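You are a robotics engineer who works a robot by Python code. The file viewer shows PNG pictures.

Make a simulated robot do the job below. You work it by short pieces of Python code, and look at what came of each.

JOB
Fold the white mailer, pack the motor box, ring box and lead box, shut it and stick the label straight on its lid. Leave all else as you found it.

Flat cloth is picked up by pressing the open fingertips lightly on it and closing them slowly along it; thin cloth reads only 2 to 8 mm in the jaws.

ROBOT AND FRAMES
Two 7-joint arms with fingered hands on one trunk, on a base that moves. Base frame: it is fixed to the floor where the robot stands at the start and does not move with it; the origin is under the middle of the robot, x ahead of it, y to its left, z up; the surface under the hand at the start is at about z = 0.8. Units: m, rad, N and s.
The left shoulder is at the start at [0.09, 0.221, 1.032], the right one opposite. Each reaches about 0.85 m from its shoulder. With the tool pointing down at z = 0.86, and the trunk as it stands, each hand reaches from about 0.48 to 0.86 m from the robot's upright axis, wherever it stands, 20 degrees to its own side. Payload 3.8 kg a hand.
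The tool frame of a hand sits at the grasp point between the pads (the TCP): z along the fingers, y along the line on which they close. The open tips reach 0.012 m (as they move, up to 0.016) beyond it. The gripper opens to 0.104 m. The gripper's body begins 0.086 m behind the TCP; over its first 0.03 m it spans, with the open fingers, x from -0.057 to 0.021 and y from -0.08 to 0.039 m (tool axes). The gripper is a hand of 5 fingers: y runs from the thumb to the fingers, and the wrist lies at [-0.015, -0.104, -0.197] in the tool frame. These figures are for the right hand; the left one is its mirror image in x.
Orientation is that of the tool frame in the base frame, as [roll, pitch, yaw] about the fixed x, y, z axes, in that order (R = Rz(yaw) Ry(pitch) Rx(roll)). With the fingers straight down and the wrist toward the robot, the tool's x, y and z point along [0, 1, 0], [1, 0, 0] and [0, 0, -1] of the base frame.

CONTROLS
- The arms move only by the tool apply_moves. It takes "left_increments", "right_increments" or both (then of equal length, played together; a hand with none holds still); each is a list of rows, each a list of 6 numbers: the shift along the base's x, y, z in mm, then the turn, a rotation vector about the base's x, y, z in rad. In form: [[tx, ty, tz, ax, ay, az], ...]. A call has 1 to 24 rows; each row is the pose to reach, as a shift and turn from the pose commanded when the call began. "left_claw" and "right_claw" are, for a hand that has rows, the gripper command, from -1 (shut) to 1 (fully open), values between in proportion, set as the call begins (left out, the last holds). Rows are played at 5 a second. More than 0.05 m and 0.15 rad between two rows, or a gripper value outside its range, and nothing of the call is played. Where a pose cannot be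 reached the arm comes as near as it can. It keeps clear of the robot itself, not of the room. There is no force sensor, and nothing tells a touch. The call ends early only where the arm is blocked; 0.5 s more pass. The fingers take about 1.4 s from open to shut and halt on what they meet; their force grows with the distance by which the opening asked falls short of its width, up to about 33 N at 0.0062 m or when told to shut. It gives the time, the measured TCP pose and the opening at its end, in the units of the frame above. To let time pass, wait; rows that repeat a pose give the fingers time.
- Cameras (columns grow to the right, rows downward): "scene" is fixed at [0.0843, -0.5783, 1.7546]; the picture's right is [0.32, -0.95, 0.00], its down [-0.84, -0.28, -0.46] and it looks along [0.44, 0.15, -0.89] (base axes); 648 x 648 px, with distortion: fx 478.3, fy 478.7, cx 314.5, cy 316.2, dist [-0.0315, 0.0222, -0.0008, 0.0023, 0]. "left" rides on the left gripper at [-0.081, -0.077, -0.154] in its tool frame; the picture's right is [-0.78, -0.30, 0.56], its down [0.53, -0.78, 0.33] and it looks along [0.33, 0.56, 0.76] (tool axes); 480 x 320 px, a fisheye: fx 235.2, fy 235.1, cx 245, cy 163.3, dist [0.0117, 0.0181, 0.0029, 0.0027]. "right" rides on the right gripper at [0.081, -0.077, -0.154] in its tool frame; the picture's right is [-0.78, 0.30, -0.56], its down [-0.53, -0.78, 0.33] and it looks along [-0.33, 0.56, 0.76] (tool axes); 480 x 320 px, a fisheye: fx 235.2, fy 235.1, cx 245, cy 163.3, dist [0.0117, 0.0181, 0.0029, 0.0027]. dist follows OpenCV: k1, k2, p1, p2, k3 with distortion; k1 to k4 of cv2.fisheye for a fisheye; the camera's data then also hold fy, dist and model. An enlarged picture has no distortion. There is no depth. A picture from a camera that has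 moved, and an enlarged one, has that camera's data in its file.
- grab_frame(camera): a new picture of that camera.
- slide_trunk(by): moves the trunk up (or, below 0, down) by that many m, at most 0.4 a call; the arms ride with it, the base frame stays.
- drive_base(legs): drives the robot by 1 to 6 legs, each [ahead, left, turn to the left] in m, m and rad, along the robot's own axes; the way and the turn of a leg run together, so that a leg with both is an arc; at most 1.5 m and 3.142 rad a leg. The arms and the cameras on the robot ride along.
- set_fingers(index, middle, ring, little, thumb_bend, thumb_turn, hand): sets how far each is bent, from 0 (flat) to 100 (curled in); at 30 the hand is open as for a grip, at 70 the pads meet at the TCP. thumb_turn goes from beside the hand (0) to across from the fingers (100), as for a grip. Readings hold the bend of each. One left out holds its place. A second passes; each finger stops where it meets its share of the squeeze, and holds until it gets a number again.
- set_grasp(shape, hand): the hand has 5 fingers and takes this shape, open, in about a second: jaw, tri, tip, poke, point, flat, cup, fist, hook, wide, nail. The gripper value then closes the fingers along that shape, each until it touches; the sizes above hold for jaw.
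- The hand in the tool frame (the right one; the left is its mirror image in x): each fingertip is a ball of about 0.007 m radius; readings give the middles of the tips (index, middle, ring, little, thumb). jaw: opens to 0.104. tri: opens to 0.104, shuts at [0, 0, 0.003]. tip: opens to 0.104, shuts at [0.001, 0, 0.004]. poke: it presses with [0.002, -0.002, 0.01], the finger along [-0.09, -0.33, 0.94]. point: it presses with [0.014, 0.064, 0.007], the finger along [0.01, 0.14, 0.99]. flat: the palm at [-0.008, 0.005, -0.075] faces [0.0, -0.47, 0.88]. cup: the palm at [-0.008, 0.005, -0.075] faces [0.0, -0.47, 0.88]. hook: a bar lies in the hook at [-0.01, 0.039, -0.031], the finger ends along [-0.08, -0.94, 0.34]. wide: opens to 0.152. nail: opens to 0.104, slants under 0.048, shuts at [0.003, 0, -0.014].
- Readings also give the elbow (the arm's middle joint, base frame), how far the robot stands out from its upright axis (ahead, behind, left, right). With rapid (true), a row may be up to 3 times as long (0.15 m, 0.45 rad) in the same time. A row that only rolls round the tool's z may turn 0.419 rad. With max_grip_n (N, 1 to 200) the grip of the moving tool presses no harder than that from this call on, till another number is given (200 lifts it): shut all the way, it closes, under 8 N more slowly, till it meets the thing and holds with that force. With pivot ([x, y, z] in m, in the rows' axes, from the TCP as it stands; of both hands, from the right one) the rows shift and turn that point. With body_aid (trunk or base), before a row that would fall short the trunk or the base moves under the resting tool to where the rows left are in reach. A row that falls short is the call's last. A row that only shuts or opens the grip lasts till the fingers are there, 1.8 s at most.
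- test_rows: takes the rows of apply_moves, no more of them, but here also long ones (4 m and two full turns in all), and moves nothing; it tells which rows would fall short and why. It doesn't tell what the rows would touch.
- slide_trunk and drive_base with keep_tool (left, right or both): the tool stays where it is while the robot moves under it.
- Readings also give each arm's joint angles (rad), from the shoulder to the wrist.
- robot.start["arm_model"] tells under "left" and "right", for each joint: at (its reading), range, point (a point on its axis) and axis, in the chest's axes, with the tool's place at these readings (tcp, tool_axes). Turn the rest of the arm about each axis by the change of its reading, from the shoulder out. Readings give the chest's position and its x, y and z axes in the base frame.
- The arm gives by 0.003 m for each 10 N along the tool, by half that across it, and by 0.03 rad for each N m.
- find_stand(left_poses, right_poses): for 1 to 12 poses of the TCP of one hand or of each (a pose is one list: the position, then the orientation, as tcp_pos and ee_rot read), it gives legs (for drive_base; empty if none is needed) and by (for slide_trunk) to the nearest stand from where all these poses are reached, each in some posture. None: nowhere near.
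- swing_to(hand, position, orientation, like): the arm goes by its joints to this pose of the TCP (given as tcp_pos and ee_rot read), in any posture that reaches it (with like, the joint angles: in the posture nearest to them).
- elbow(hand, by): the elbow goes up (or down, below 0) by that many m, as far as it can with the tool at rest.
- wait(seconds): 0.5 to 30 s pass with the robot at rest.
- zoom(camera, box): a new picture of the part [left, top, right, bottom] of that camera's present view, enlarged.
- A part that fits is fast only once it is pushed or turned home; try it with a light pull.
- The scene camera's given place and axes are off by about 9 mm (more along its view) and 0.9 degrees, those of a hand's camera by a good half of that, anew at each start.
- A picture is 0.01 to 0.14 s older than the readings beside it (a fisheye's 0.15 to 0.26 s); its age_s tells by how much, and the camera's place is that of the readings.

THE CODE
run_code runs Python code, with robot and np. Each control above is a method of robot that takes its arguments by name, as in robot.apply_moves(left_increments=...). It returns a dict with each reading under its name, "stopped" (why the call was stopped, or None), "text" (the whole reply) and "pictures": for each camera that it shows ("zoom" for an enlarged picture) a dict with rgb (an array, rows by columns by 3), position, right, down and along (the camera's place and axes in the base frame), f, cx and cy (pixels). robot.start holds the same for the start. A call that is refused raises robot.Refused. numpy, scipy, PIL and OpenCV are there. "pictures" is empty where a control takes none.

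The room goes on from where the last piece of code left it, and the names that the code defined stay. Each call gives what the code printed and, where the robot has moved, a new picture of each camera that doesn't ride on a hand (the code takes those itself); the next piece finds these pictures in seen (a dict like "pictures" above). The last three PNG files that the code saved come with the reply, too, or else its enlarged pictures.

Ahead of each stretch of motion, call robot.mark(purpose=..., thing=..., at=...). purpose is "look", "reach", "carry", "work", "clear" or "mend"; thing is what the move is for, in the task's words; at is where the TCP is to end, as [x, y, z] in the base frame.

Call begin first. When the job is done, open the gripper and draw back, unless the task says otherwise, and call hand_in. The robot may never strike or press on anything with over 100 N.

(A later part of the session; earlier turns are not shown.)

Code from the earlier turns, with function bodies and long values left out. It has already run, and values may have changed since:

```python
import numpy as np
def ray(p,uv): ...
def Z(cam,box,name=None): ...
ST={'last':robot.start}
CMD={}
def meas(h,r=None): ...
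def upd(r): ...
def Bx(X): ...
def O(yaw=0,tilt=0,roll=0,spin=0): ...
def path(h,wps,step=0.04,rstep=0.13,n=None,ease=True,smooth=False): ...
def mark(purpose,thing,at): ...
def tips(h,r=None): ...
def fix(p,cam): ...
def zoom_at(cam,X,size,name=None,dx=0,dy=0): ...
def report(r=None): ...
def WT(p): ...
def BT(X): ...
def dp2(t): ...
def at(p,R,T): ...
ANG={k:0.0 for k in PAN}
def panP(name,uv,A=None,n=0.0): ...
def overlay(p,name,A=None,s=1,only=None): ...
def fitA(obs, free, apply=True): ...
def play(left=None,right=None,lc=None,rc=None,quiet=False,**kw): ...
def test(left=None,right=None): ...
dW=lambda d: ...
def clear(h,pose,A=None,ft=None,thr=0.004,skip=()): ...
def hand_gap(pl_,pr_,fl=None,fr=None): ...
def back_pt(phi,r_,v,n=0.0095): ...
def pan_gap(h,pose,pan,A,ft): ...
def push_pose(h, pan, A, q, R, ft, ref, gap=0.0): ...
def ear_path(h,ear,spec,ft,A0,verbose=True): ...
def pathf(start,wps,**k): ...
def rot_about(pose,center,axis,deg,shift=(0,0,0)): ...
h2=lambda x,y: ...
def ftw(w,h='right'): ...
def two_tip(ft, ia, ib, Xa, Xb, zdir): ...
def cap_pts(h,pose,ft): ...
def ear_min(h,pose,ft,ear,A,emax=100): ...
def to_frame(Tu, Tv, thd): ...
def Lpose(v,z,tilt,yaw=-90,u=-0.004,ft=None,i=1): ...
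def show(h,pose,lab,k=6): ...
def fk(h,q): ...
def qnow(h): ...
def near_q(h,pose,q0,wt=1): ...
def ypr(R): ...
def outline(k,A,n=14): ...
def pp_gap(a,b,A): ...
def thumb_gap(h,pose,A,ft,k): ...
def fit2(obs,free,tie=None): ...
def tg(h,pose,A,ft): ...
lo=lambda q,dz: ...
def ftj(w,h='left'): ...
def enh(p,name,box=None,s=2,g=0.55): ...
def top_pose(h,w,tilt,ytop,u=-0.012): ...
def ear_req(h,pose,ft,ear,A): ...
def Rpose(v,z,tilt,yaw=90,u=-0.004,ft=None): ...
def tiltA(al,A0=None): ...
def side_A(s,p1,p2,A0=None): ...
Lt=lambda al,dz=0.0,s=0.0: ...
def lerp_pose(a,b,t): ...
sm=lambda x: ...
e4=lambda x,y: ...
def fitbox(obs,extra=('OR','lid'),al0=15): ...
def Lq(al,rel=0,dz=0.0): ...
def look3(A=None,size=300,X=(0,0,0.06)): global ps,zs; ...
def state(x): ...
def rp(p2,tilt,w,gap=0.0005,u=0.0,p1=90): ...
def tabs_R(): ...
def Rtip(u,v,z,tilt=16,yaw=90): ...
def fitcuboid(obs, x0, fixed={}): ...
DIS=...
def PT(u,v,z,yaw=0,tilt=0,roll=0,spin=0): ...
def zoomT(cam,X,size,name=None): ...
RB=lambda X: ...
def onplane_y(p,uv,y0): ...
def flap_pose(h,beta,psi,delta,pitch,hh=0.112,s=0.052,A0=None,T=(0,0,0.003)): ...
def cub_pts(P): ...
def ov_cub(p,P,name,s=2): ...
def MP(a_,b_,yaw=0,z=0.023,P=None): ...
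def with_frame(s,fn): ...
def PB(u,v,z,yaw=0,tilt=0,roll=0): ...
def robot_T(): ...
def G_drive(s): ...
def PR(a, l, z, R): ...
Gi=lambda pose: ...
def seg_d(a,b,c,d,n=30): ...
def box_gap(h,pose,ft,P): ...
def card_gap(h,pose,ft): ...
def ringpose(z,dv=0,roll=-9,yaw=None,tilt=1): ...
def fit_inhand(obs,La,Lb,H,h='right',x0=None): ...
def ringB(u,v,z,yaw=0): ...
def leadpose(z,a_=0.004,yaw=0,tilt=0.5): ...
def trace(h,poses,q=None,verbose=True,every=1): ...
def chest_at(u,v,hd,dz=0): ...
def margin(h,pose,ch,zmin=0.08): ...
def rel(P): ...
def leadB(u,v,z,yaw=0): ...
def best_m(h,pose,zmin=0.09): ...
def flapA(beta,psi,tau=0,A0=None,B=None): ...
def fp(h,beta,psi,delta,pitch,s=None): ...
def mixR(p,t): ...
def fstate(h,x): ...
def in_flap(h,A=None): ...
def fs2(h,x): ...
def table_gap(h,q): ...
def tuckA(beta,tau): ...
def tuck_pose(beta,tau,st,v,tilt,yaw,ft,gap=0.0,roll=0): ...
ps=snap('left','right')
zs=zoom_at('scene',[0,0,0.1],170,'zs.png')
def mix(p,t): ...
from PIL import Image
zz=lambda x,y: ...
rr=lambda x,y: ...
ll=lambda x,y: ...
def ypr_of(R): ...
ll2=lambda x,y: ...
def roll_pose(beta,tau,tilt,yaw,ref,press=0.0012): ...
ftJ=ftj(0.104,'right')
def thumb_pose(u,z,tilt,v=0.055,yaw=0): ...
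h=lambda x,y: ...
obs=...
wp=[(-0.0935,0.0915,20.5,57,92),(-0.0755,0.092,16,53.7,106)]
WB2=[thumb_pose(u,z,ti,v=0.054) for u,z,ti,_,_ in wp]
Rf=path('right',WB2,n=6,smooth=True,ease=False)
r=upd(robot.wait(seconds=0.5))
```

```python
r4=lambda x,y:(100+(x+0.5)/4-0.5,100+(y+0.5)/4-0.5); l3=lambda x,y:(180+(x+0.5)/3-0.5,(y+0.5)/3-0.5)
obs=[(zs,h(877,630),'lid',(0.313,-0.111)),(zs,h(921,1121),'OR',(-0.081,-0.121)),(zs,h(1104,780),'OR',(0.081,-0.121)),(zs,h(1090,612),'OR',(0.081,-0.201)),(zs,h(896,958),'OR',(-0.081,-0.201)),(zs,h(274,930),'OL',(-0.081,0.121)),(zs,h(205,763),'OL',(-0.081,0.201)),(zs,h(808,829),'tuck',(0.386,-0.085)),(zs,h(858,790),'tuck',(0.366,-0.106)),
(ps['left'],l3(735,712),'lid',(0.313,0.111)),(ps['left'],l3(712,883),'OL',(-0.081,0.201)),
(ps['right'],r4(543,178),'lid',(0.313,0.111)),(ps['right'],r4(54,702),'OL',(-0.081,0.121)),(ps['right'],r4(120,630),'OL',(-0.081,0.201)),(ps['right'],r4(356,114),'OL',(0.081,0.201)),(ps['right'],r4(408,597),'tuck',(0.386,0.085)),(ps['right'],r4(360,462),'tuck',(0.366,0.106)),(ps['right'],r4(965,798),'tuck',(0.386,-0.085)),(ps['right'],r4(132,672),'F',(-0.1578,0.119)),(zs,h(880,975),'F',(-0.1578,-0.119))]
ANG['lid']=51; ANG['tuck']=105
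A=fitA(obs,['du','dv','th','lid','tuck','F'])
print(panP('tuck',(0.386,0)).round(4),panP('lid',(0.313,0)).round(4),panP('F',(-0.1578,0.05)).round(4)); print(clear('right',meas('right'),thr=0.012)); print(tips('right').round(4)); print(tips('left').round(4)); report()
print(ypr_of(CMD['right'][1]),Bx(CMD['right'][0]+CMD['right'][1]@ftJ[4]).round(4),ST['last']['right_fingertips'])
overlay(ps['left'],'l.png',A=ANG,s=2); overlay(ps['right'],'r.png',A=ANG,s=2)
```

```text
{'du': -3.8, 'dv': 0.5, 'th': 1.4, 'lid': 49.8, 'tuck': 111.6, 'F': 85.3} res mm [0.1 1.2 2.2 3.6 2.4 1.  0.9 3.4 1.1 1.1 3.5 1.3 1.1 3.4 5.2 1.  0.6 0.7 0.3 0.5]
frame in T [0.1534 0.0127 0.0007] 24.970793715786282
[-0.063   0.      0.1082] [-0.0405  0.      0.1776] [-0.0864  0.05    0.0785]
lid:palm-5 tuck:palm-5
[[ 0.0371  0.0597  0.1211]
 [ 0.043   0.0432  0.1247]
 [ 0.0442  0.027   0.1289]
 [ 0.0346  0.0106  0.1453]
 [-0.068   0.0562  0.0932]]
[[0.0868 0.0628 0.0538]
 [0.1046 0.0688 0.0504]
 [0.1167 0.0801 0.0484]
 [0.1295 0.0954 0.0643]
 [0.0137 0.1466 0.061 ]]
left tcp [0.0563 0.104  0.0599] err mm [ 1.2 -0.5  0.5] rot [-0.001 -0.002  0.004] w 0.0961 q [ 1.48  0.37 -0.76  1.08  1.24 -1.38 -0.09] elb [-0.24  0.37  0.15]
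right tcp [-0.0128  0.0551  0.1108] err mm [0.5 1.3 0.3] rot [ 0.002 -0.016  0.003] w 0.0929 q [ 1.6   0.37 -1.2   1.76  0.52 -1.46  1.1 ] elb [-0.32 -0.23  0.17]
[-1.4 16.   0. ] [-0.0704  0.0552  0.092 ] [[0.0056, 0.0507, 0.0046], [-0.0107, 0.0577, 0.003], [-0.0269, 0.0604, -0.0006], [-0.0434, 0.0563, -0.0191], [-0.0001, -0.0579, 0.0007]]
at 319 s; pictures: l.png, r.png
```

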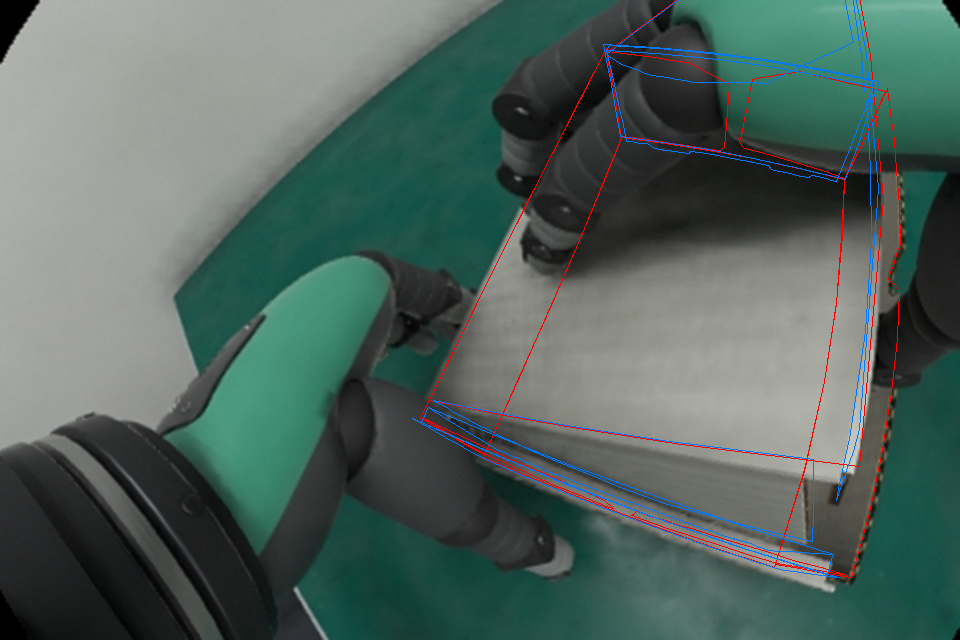

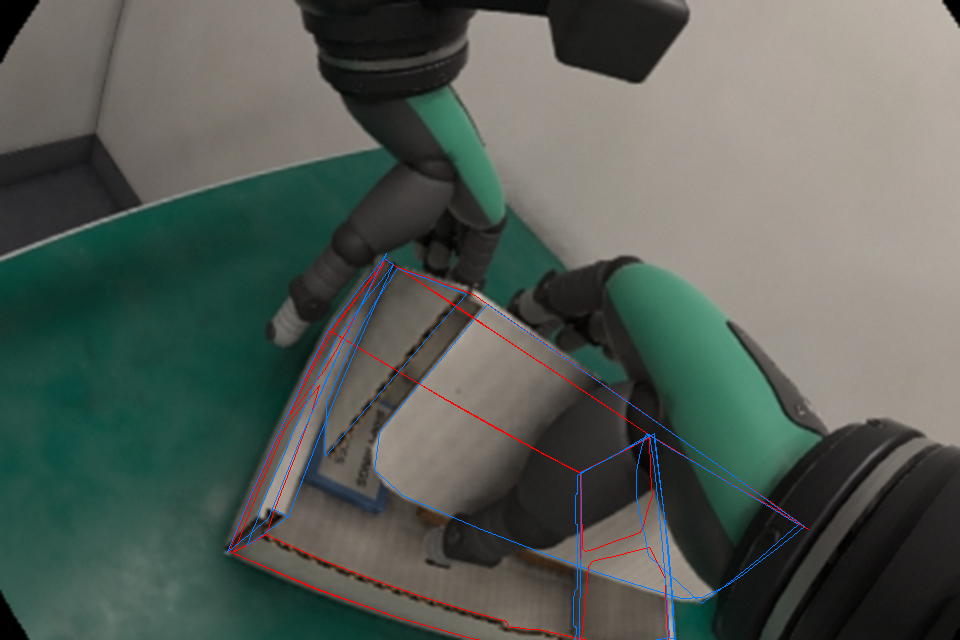

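```python
wp=[(-0.076,0.092,14,54,107),(-0.081,0.092,11,60,102),(-0.083,0.092,7,66,100),(-0.084,0.092,4.5,69,99),(-0.092,0.092,1,76,97),(-0.105,0.094,-2,83,94)]
for u,z,ti,b,t in wp:
    p=thumb_pose(u,z,ti,v=0.055,yaw=-1.4); print(u,z,ti,b,t,panP('tuck',(0.386,0),tuckA(b,t)).round(3),clear('right',p,tuckA(b,t),ftJ,thr=0.008),'|',hand_gap(CMD['left'],p,fr=ftJ),Bx(p[0]+p[1]@ftJ[1]).round(3))
```

```text
-0.076 0.092 14 54 107 [-0.07   0.     0.101] F:t3+8 lid:m3+0 tuck:t3-4 | palm-i2 35 [0.04  0.041 0.119]
-0.081 0.092 11 60 102 [-0.078  0.     0.087] F:t3+5 lid:m3-1 tuck:t3-5 | palm-i2 36 [0.036 0.041 0.113]
-0.083 0.092 7 66 100 [-0.08   0.     0.071] F:t3+5 lid:t1-5 tuck:t1-4 | palm-i2 37 [0.035 0.041 0.105]
-0.084 0.092 4.5 69 99 [-0.081  0.     0.063] F:t3+4 lid:m3-6 tuck:t2-2 | cam-cam 34 [0.034 0.041 0.099]
-0.092 0.092 1 76 97 [-0.08   0.     0.044] F:t3+5 lid:m3-9 tuck:t2+2 | cam-cam 33 [0.027 0.041 0.092]
-0.105 0.094 -2 83 94 [-0.079  0.     0.025] lid:m3-8 | cam-cam 37 [0.014 0.041 0.088]
at 319 s; pictures: none, as the robot has not moved
```

```python
WC=[thumb_pose(u,z,ti,v=0.055,yaw=-1.4) for u,z,ti in [(-0.074,0.092,14),(-0.078,0.0915,10.5),(-0.080,0.0915,7),(-0.082,0.0915,4.5)]]
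Rg=path('right',WC,n=7,smooth=True,ease=False)
mark('work','mailer lid',WC[-1][0])
play(right=Rg)
print(tips('left').round(4),ST['last']['left_bend']); print(tips('right').round(4),ST['last']['right_bend'])
look3(A=tuckA(67,100),size=170,X=(0,0,0.09))
```

```text
left tcp [0.0537 0.1043 0.06  ] err mm [-1.3 -0.1  0.6] rot [ 0.002 -0.002  0.004] w 0.0958 q [ 1.47  0.37 -0.76  1.08  1.24 -1.37 -0.09] elb [-0.24  0.37  0.15]
right tcp [-0.0225  0.0539  0.103 ] err mm [-0.1  0.3  4.8] rot [ 0.001 -0.025  0.003] w 0.0937 q [ 1.62  0.32 -1.17  1.65  0.7  -1.54  1.02] elb [-0.31 -0.22  0.18]
[[0.0845 0.0636 0.0552]
 [0.102  0.0691 0.0504]
 [0.1142 0.0804 0.0484]
 [0.127  0.0956 0.0644]
 [0.0119 0.147  0.0617]] [36.0, 30.0, 30.0, 30.0, 33.0, 97.0]
[[ 0.0296  0.0593  0.103 ]
 [ 0.0364  0.0412  0.1048]
 [ 0.0369  0.0257  0.1098]
 [ 0.0306  0.0093  0.1277]
 [-0.08    0.055   0.0963]] [35.0, 30.0, 30.0, 30.0, 36.0, 97.0]
at 323 s; pictures: scene, l.png, r.png, zs.png
```

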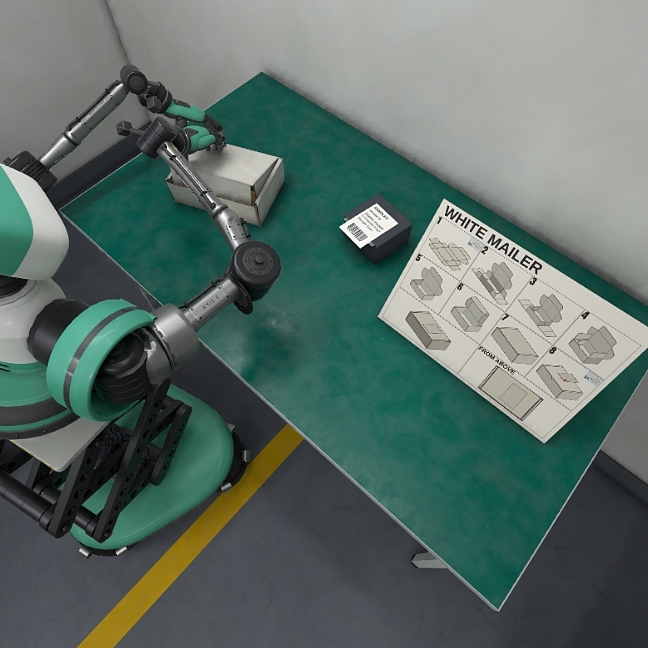

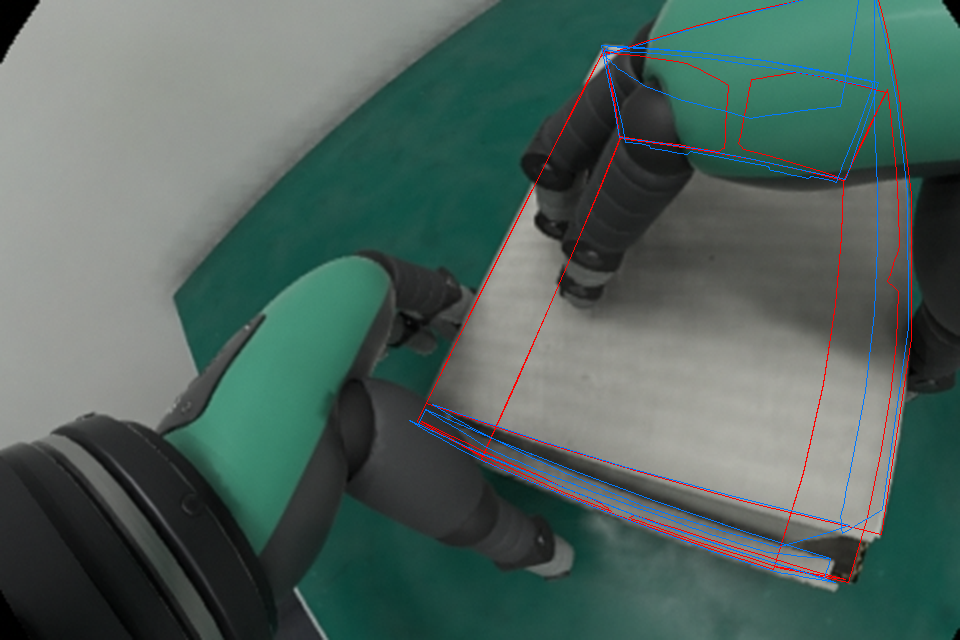

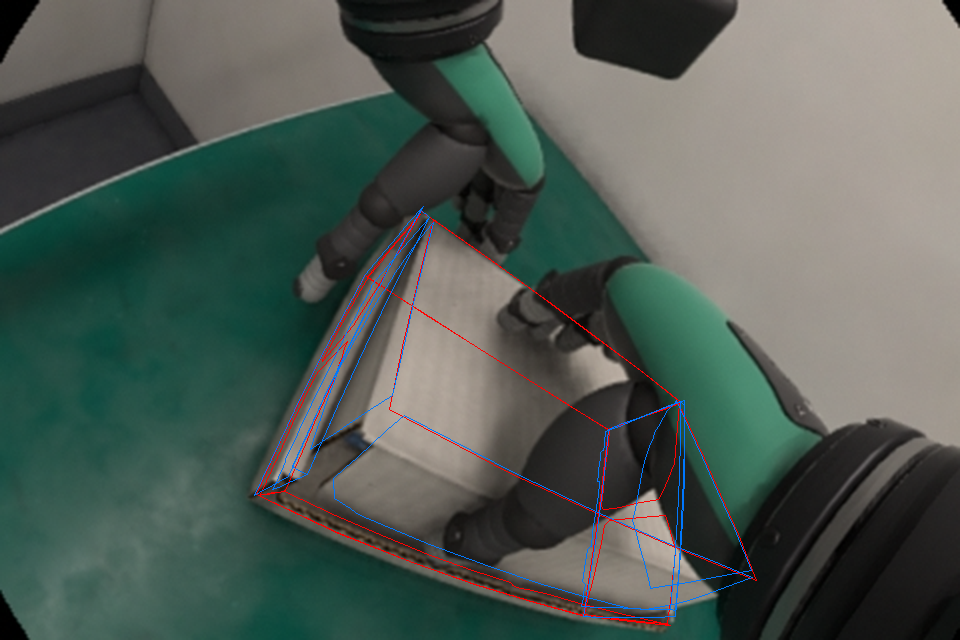

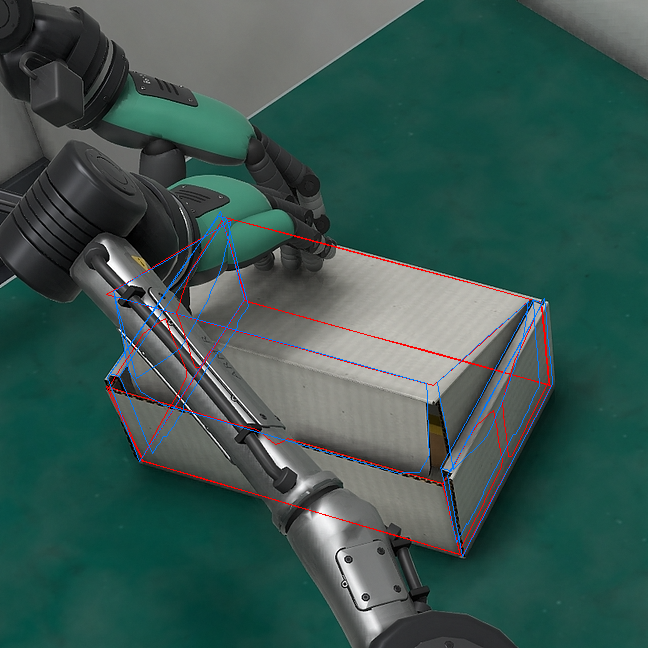

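```python
def mid_pose(u,z,tilt,v=0.041,yaw=-1.4): return at([u,v,z],O(yaw,tilt),ftJ[1])
print(Bx(CMD['right'][0]+CMD['right'][1]@ftJ[1]).round(4))
WD=[mid_pose(0.034,0.095,1),mid_pose(0.031,0.089,-4),mid_pose(0.030,0.084,-9)]
Pl,Rl=CMD['left']
LS=PB(0.03,0.2,0.13,-48,5,-10)
Lh=path('left',[(Pl+dW([0.008,0.018,0.012]),Rl),(Pl+dW([0.0,0.055,0.04]),Rl),LS],step=0.02,smooth=True,ease=False)
Rh=[CMD['right']]+path('right',WD,n=7,smooth=True,ease=False)
for i in range(max(len(Lh),len(Rh))):
    pl_,pr_=Lh[min(i,len(Lh)-1)],Rh[min(i,len(Rh)-1)]
    print(Bx(pl_[0]).round(3),clear('left',pl_,tuckA(75,95),thr=0.012),'|',hand_gap(pl_,pr_),Bx(pr_[0]+pr_[1]@ftJ[4]).round(3))
test(left=Lh,right=Rh)
```

```text
[0.0365 0.0411 0.0988]
[0.063 0.119 0.069] B:i3+5 lid:i3+10 | cam-cam 41 [-0.082  0.055  0.092]
[0.062 0.133 0.079] B:i3+5 lid:i3+5 | cam-cam 41 [-0.084  0.055  0.093]
[0.059 0.147 0.09 ] B:i3+3 lid:i3+3 BL:i3+9 DL:i3+6 OL:i3+8 SL:i3+6 IL:i3+6 | cam-cam 42 [-0.085  0.055  0.095]
[0.054 0.161 0.101] B:i3+10 lid:i3+12 BL:i3+11 OL:i3+7 SL:i3+9 IL:i3+10 | cam-cam 44 [-0.086  0.055  0.097]
[0.048 0.175 0.111]  | cam-cam 40 [-0.087  0.055  0.099]
[0.04  0.188 0.121]  | cam-cam 38 [-0.087  0.055  0.1  ]
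[0.03 0.2  0.13]  | cam-cam 44 [-0.087  0.055  0.103]
[0.03 0.2  0.13]  | cam-cam 42 [-0.087  0.055  0.105]
left d 0.510..0.571 step 0.019 0.052 every row is in reach
right d 0.470..0.512 step 0.001 0.034 every row is in reach
at 326 s; pictures: scene
```

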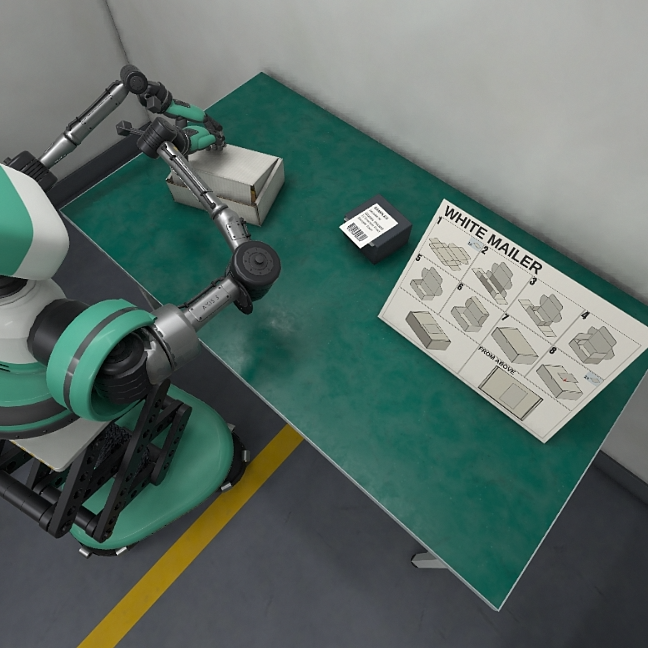

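```python
Lh=path('left',[(Pl+dW([0.014,0.016,0.016]),Rl),(Pl+dW([0.006,0.055,0.048]),Rl),LS],step=0.02,smooth=True,ease=False)
print([clear('left',p,tuckA(75,95),thr=0.008) for p in Lh],[hand_gap(a,b) for a,b in zip(Lh,Rh)])
mark('work','mailer lid',WD[-1][0])
play(left=Lh,right=Rh)
print(tips('right').round(4),ST['last']['right_bend'])
look3(A=tuckA(89,91),size=170,X=(0,0,0.07))
```

```text
['', '', '', '', '', '', ''] ['cam-cam 46', 'cam-cam 47', 'cam-cam 48', 'cam-cam 51', 'cam-cam 45', 'cam-cam 40', 'cam-cam 44']
left tcp [0.0312 0.2007 0.1319] err mm [1.2 0.7 1.9] rot [-0.005 -0.001  0.001] w 0.1037 q [ 1.38  0.66 -0.59  1.42  1.34 -1.44 -0.14] elb [-0.27  0.45  0.15]
right tcp [-0.0267  0.0543  0.1007] err mm [0.7 0.9 3.5] rot [-0.004 -0.024  0.002] w 0.0979 q [ 1.66  0.23 -1.11  1.43  0.89 -1.64  0.89] elb [-0.3 -0.2  0.2]
[[ 0.022   0.0589  0.0887]
 [ 0.0331  0.0417  0.0898]
 [ 0.0326  0.0261  0.0934]
 [ 0.0306  0.0097  0.1123]
 [-0.0862  0.0554  0.1068]] [35.0, 29.0, 30.0, 30.0, 33.0, 97.0]
at 328 s; pictures: scene, l.png, r.png, zs.png
```

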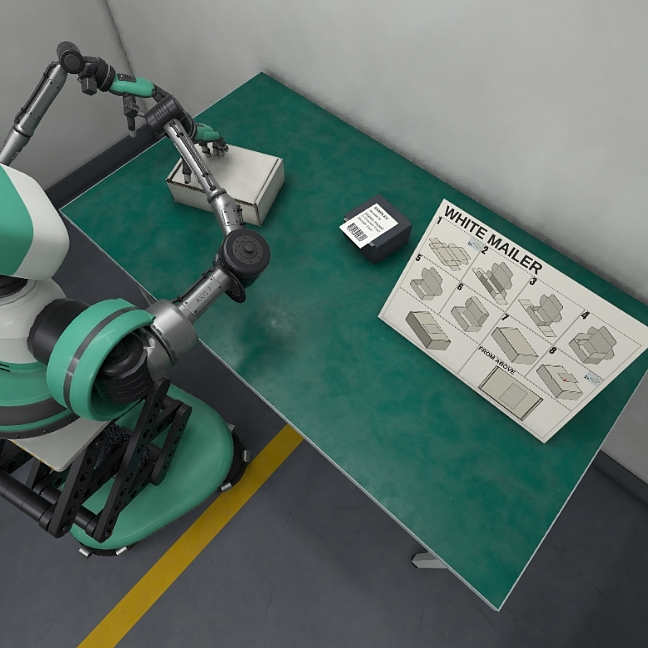

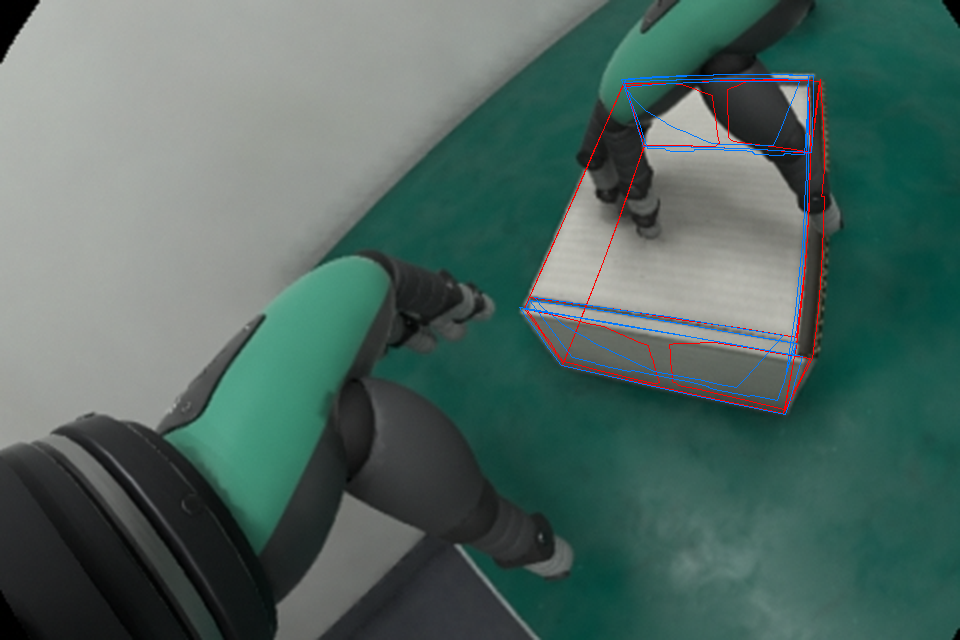

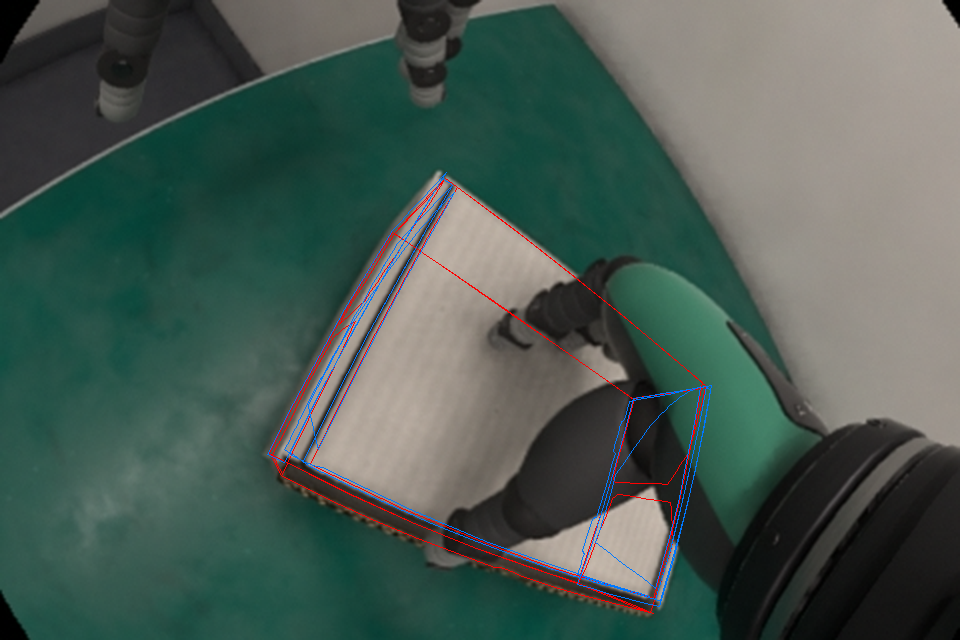

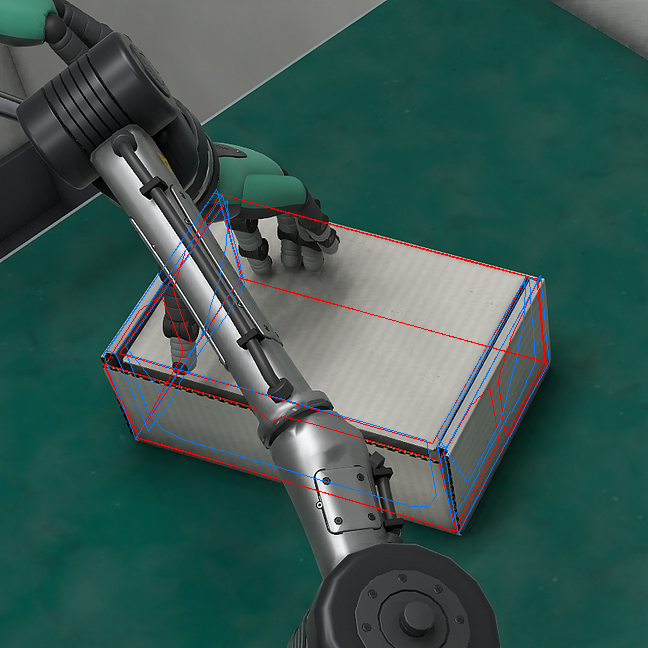

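```python
za=zoom_at('left',[-0.06,0.11,0.078],70,None); zb=zoom_at('scene',[-0.06,-0.11,0.075],54,None); zc=zoom_at('right',[-0.07,0.11,0.078],70,None)
for z_,n in ((za,'l.png'),(zb,'zs.png'),(zc,'r.png')): Image.fromarray(z_['rgb']).save(n)
```

```text
at 328 s; pictures: l.png, zs.png, r.png
```

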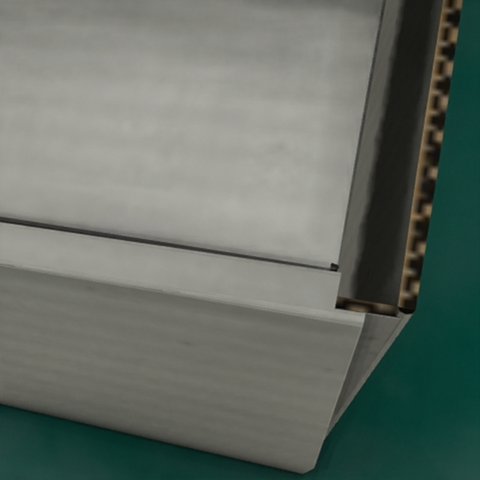

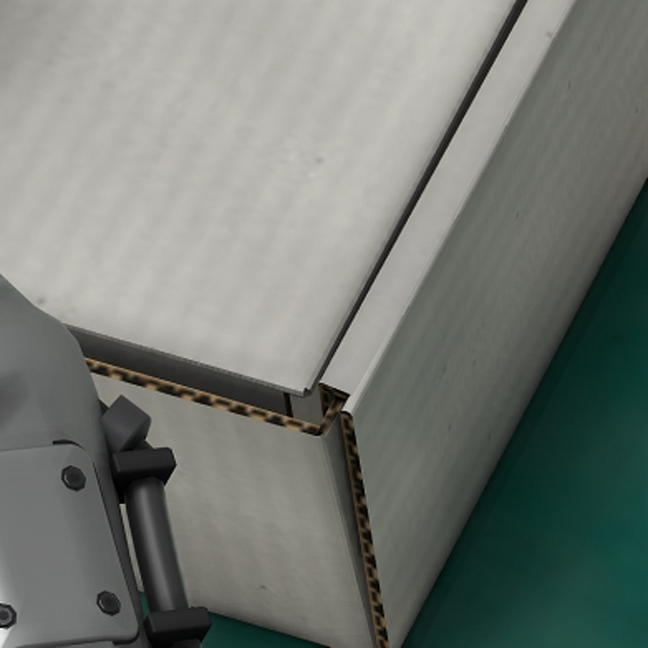

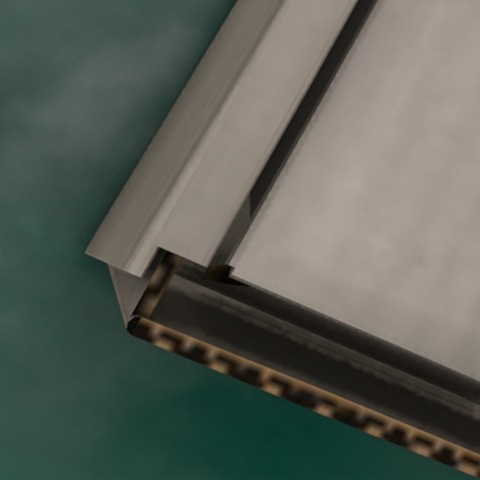

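```python
print(DIS)
zl=Z('scene',[325,180,425,280]) if False else robot.zoom(camera='scene',box=[325,178,425,278])['pictures']['zoom']
zk=robot.zoom(camera='scene',box=[455,305,615,445])['pictures']['zoom']
Image.fromarray(zl['rgb']).resize((972,972),Image.LANCZOS).save('zl.png'); Image.fromarray(zk['rgb']).resize((1296,int(1296*zk['rgb'].shape[0]/zk['rgb'].shape[1])),Image.LANCZOS).save('zk.png')
```

```text
{'u': np.float64(0.3077051448220393), 'v': np.float64(-0.3614229322809611), 'ang': np.float64(-7.649148210096293), 'La': np.float64(0.10950688365916159), 'Lb': np.float64(0.11782664714198757), 'H': np.float64(0.07214352985866149)}
at 328 s; pictures: zl.png, zk.png
```

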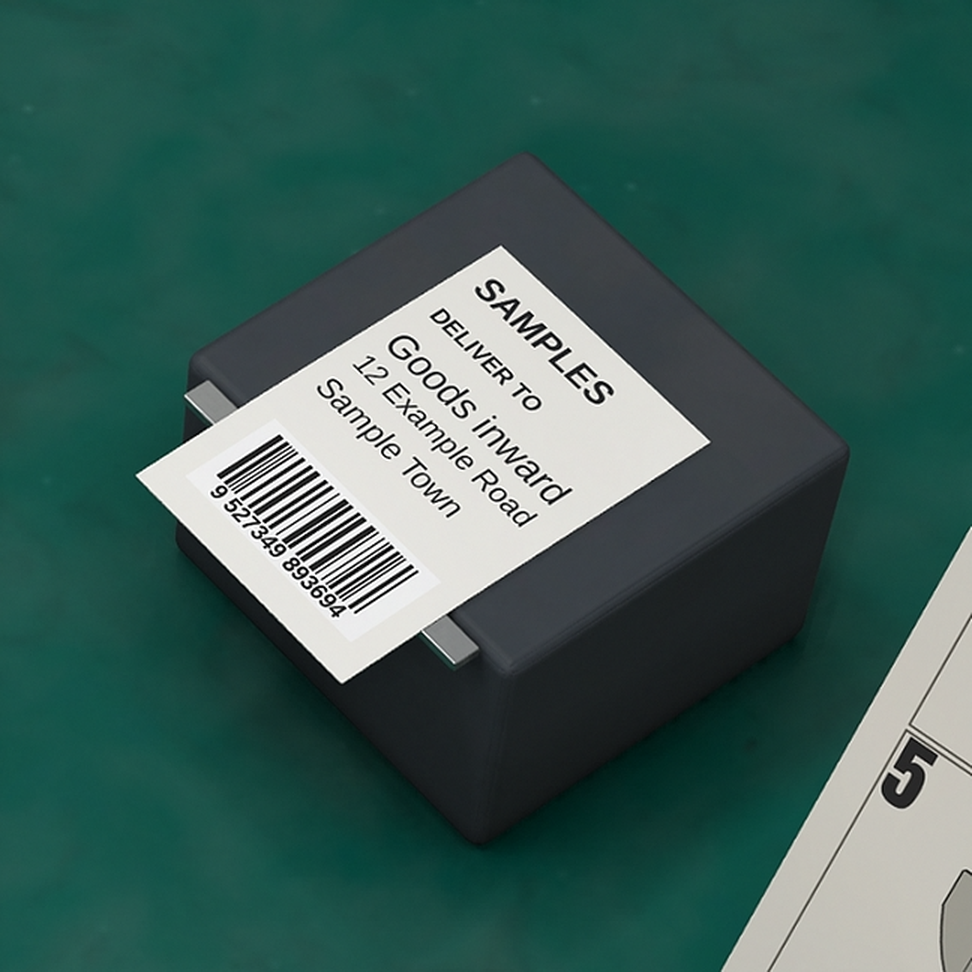

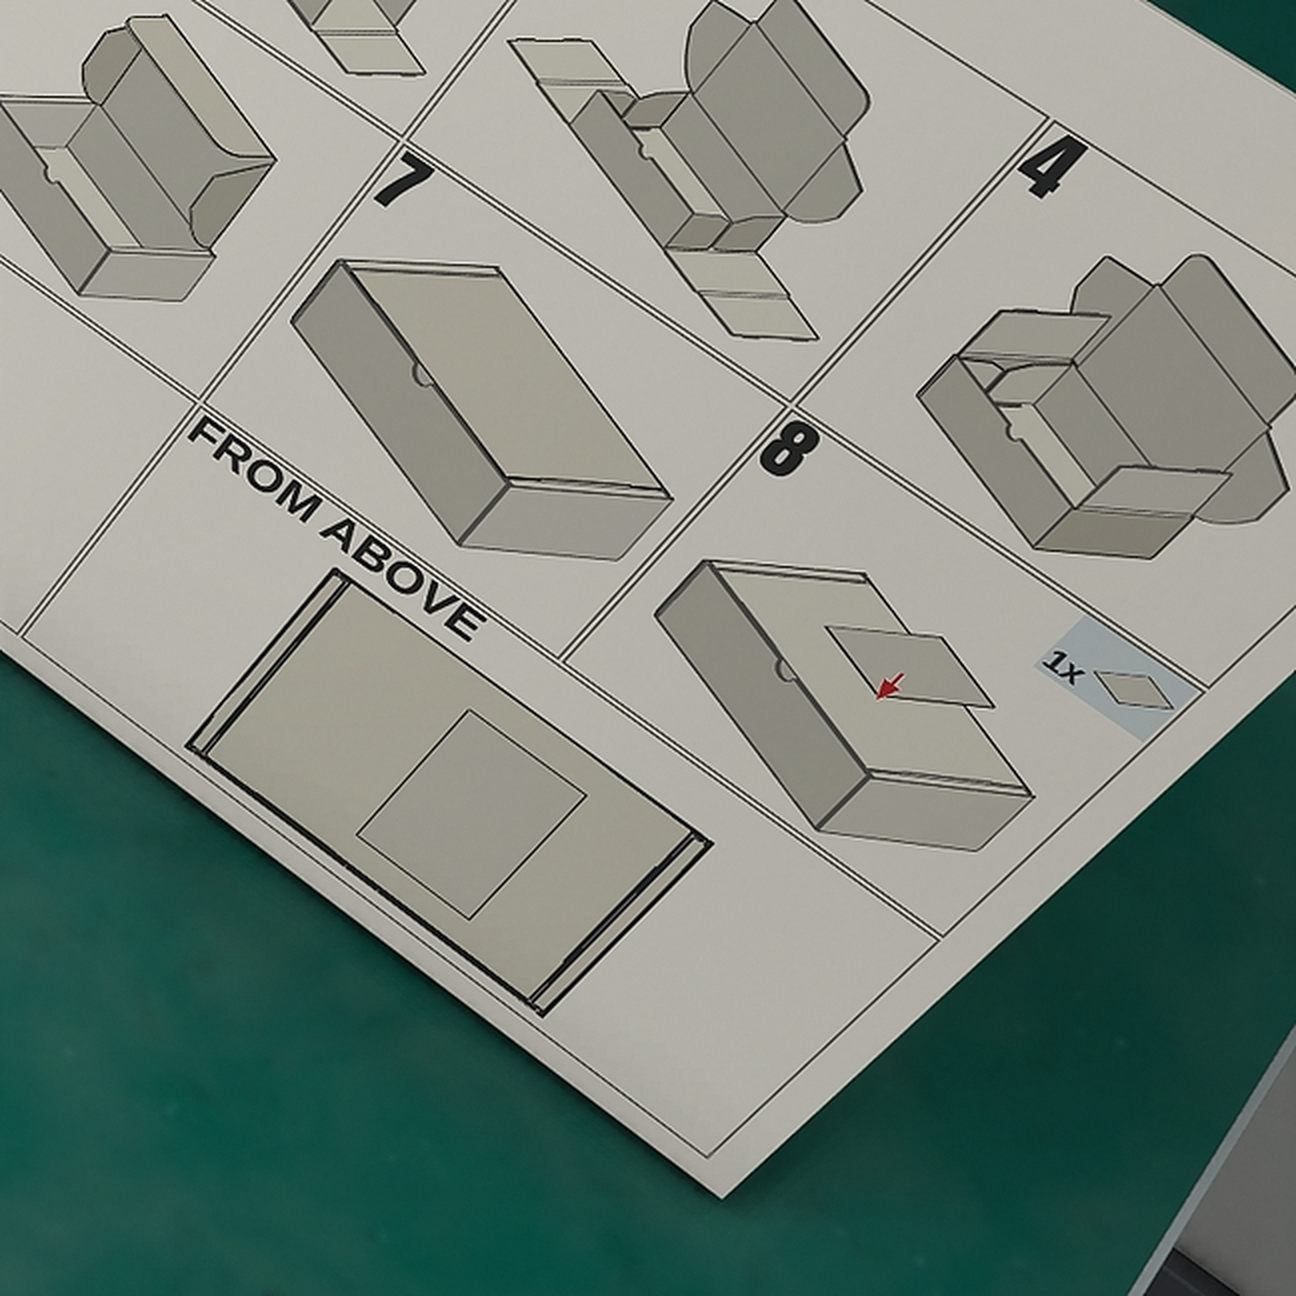

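```python
import cv2
zk2=robot.zoom(camera='scene',box=[470,355,555,440])['pictures']['zoom']
Image.fromarray(zk2['rgb']).resize((1296,1296),Image.LANCZOS).save('zk.png')
src=np.float32([(334,568),(712,843),(543,1016),(186,746)]); dst=np.float32([(0.082,0.1225),(0.082,-0.1225),(-0.082,-0.1225),(-0.082,0.1225)])
Hm=cv2.getPerspectiveTransform(src,dst); L_=cv2.perspectiveTransform(np.float32([[(469,710),(586,796),(469,919),(357,834)]]),Hm)[0]; print(L_.round(4),L_.mean(0).round(4))
im=np.array(Image.fromarray(zk['rgb']).resize((1296,1296),Image.LANCZOS))
H2=cv2.getPerspectiveTransform(src,np.float32([(110,122),(1090,122),(1090,778),(110,778)])); Image.fromarray(cv2.warpPerspective(im,H2,(1200,900))).save('zk2.png')
```

```text
[[ 0.0581  0.0175]
 [ 0.0579 -0.0587]
 [-0.0586 -0.058 ]
 [-0.0582  0.0181]] [-0.0002 -0.0203]
at 328 s; pictures: zk.png, zk2.png
```

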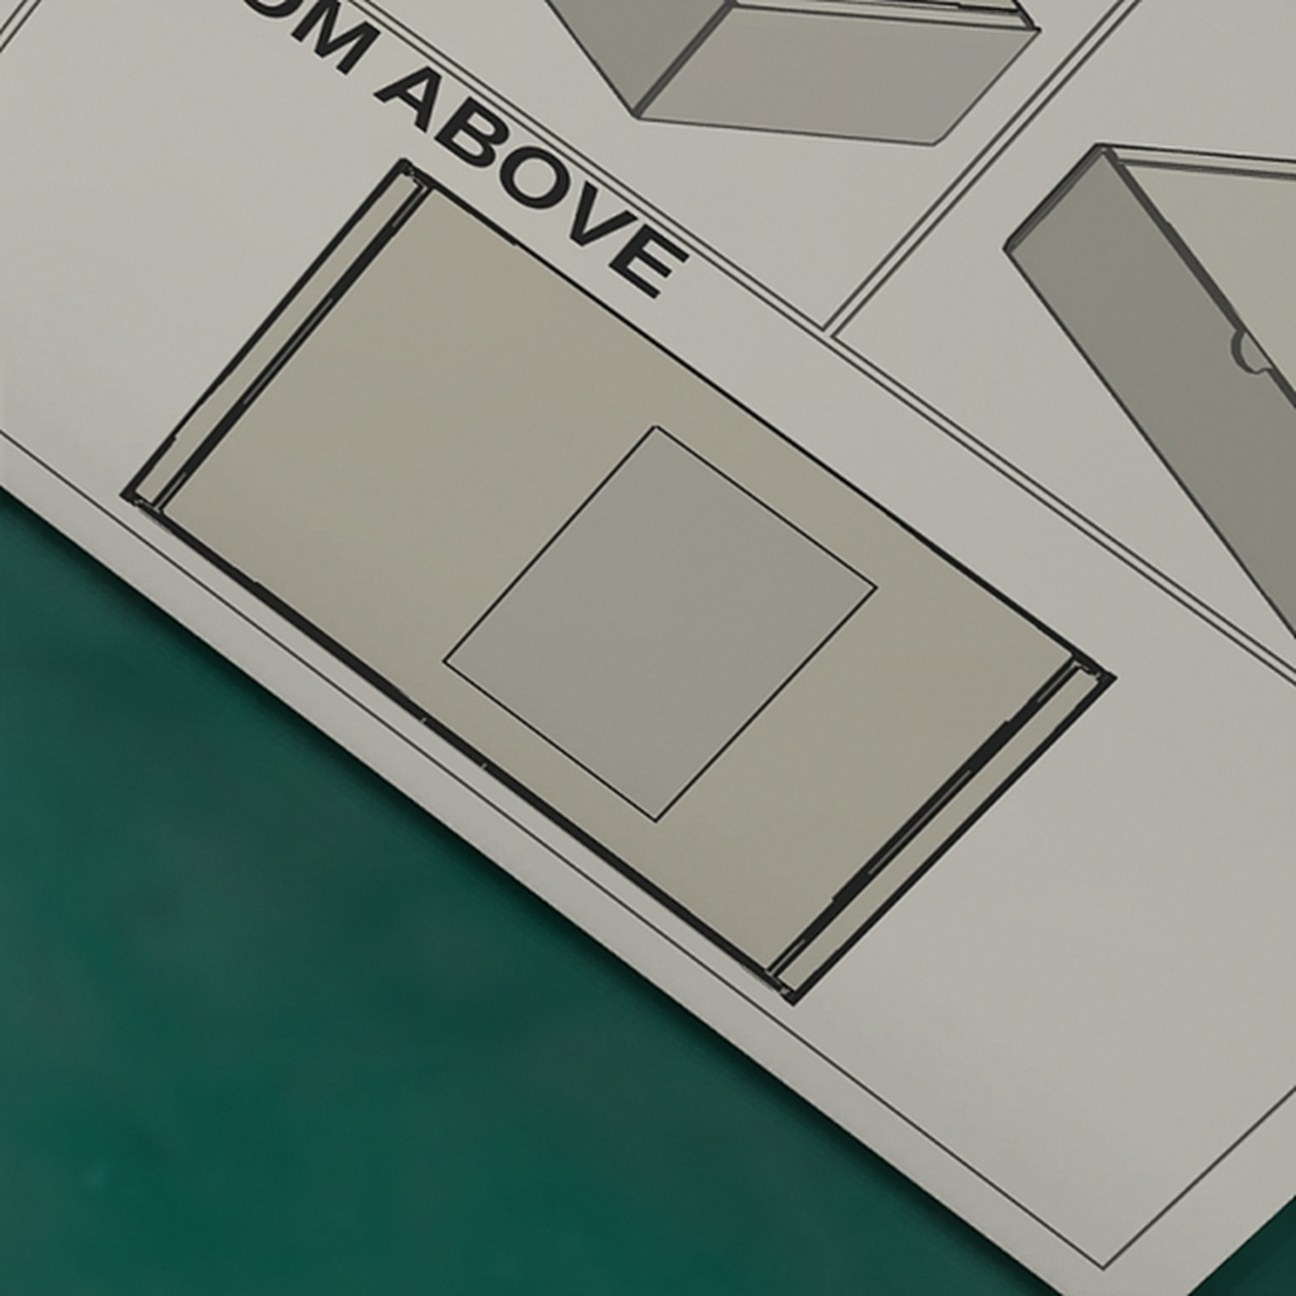

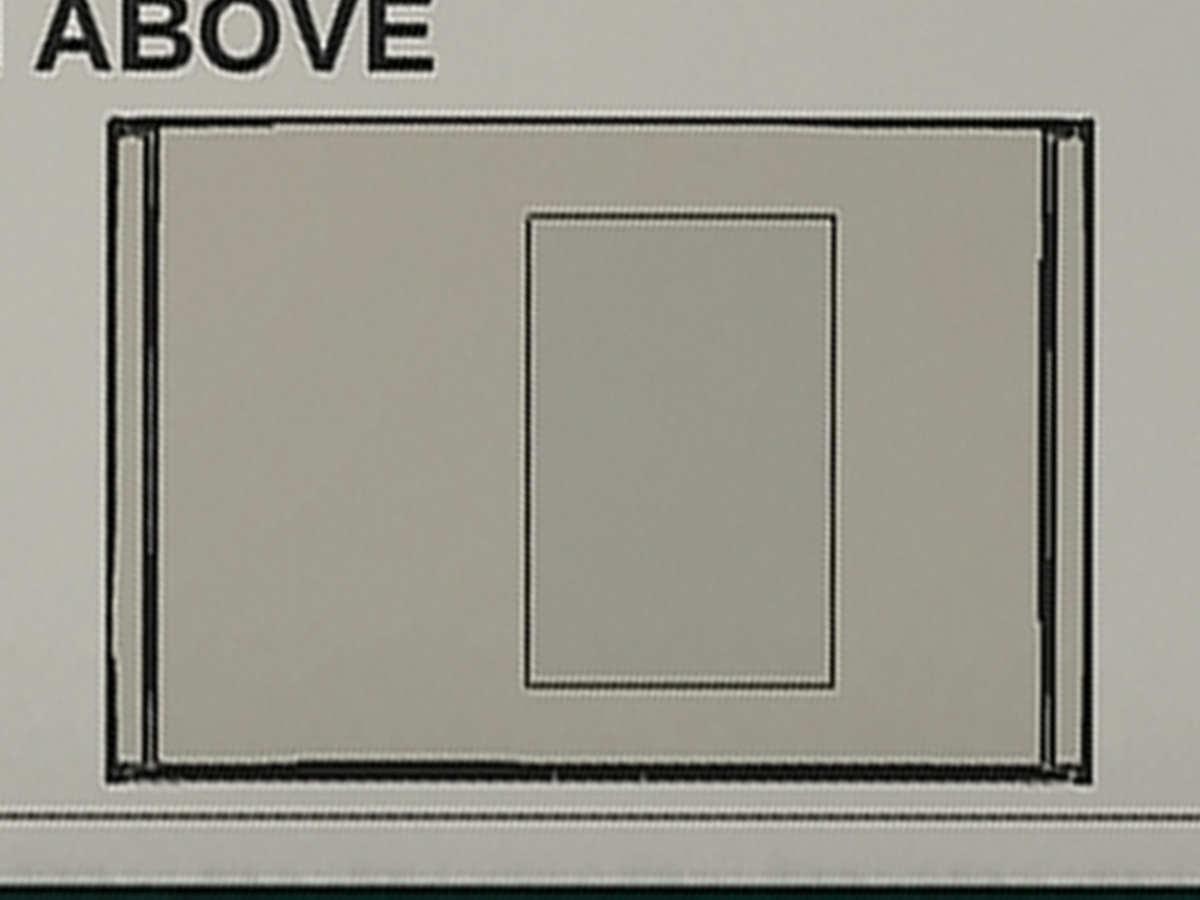

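```python
zlf=fix(zl,'scene'); s_=lambda x,y:((x+0.5)/1.5-0.5,(y+0.5)/1.5-0.5)
def onT(p,uv,z):
    d=ray(p,[uv])[0]; a=BT(p['position']); b=BT(p['position']+d); t=(z-a[2])/(b[2]-a[2]); return a+(b-a)*t
for nm,uv in dict(NL=(136,475),NR=(342,683),FR=(710,442),FL=(501,246),barL=(185,396),barR=(455,663),barL2=(209,380),barR2=(479,648)).items(): print(nm,onT(zlf,s_(*uv),0.072).round(4))
ANG.update(lid=89,tuck=92)
G0=PT(0.165,-0.341,0.088,-7.6,58); G1=PT(0.232,-0.350,0.072,-7.6,60)
P0,R0=CMD['right']
up1=(P0+dW([-0.003,-0.01,0.04]),lerp_pose((P0,R0),G0,0.08)[1]); mid=(WT([0.125,-0.17,0.17]),lerp_pose((P0,R0),G0,0.6)[1])
Ri=path('right',[up1,mid,G0],step=0.042,rstep=0.13,smooth=True); print(len(Ri))
Rj=pathf(G0,[G1],step=0.015)
test(right=Ri+Rj)
qs=trace('right',Ri+Rj,verbose=False)
for p,q in zip(Ri+Rj,qs):
    F_=fk('right',q); print(BT(p[0]).round(3),clear('right',p,ANG,ftJ,thr=0.02),'|',q.round(2),table_gap('right',q),'wr',BT(F_[2][5]).round(3))
```

```text
NL [ 0.227  -0.3109  0.072 ]
NR [ 0.2169 -0.3869  0.072 ]
FR [ 0.3314 -0.4015  0.072 ]
FL [ 0.3415 -0.3256  0.072 ]
barL [ 0.2526 -0.3027  0.072 ]
barR [ 0.2398 -0.4017  0.072 ]
barL2 [ 0.2603 -0.3035  0.072 ]
barR2 [ 0.2469 -0.4028  0.072 ]
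13
right d 0.267..0.501 step 0.046 0.121 every row is in reach
[0.107 0.043 0.131]  | [ 1.7   0.24 -1.09  1.46  0.87 -1.69  0.92] (array([-0.036, -0.296,  0.211]), [0.166, 0.146, 0.176]) wr [ 0.031 -0.     0.338]
[0.109 0.03  0.144]  | [ 1.7   0.28 -1.1   1.56  0.81 -1.71  0.97] (array([-0.034, -0.311,  0.211]), [0.166, 0.146, 0.176]) wr [ 0.015 -0.013  0.343]
[0.11  0.006 0.152]  | [ 1.69  0.37 -1.11  1.7   0.75 -1.73  1.03] (array([-0.033, -0.336,  0.21 ]), [0.165, 0.145, 0.175]) wr [-0.003 -0.035  0.341]
[ 0.112 -0.029  0.159]  | [ 1.68  0.49 -1.12  1.86  0.7  -1.74  1.09] (array([-0.035, -0.371,  0.209]), [0.164, 0.144, 0.174]) wr [-0.021 -0.068  0.335]
[ 0.115 -0.071  0.165]  | [ 1.66  0.64 -1.12  2.03  0.63 -1.73  1.14] (array([-0.043, -0.414,  0.207]), [0.162, 0.142, 0.172]) wr [-0.038 -0.106  0.325]
[ 0.118 -0.117  0.168]  | [ 1.63  0.8  -1.12  2.18  0.55 -1.71  1.18] (array([-0.059, -0.458,  0.204]), [0.159, 0.139, 0.169]) wr [-0.052 -0.147  0.31 ]
[ 0.123 -0.159  0.17 ]  | [ 1.63  0.97 -1.17  2.3   0.46 -1.64  1.25] (array([-0.082, -0.501,  0.211]), [0.166, 0.146, 0.176]) wr [-0.063 -0.183  0.291]
[ 0.13  -0.195  0.168]  | [ 1.55  1.1  -1.15  2.38  0.33 -1.58  1.29] (array([-0.107, -0.533,  0.205]), [0.16, 0.14, 0.17]) wr [-0.069 -0.212  0.27 ]
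[ 0.136 -0.228  0.159]  | [ 1.53  1.24 -1.23  2.43  0.19 -1.5   1.39] (array([-0.134, -0.561,  0.211]), [0.166, 0.146, 0.176]) wr [-0.071 -0.24   0.243]
[ 0.143 -0.26   0.145]  | [ 1.54  1.36 -1.37  2.45  0.02 -1.43  1.51] (array([-0.16 , -0.581,  0.219]), [0.174, 0.154, 0.176]) wr [-0.071 -0.264  0.211]
[ 0.15  -0.288  0.127]  | [ 1.38  1.43 -1.34  2.44 -0.18 -1.38  1.63] (array([-0.18 , -0.594,  0.216]), [0.172, 0.152, 0.141]) wr [-0.068 -0.287  0.176]
[ 0.157 -0.315  0.108]  | [ 1.16  1.48 -1.24  2.4  -0.37 -1.35  1.75] (array([-0.194, -0.601,  0.213]), [0.171, 0.151, 0.106]) wr [-0.064 -0.307  0.141]
[ 0.165 -0.341  0.088]  | [ 0.96  1.49 -1.16  2.33 -0.55 -1.35  1.89] (array([-0.201, -0.604,  0.208]), [0.169, 0.149, 0.069]) wr [-0.058 -0.327  0.104]
[ 0.175 -0.342  0.086]  | [ 1.07  1.47 -1.26  2.29 -0.55 -1.33  1.9 ] (array([-0.197, -0.602,  0.207]), [0.166, 0.146, 0.066]) wr [-0.048 -0.328  0.101]
[ 0.186 -0.344  0.083]  | [ 1.15  1.45 -1.35  2.25 -0.55 -1.32  1.92] (array([-0.191, -0.599,  0.206]), [0.164, 0.144, 0.062]) wr [-0.037 -0.329  0.097]
[ 0.198 -0.346  0.08 ] table:t3+20 | [ 1.23  1.43 -1.41  2.2  -0.56 -1.3   1.93] (array([-0.186, -0.595,  0.204]), [0.161, 0.141, 0.057]) wr [-0.024 -0.331  0.092]
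[ 0.211 -0.347  0.077] table:t3+16 | [ 1.28  1.41 -1.47  2.15 -0.56 -1.28  1.95] (array([-0.18 , -0.592,  0.202]), [0.159, 0.139, 0.053]) wr [-0.012 -0.333  0.088]
[ 0.222 -0.349  0.074] table:t3+14 | [ 1.32  1.39 -1.5   2.11 -0.57 -1.26  1.97] (array([-0.174, -0.588,  0.201]), [0.157, 0.137, 0.049]) wr [-0.001 -0.334  0.084]
[ 0.232 -0.35   0.072] table:t3+11 | [ 1.35  1.37 -1.53  2.06 -0.57 -1.25  1.98] (array([-0.17 , -0.585,  0.2  ]), [0.155, 0.135, 0.045]) wr [ 0.009 -0.335  0.08 ]
at 328 s; pictures: scene
```

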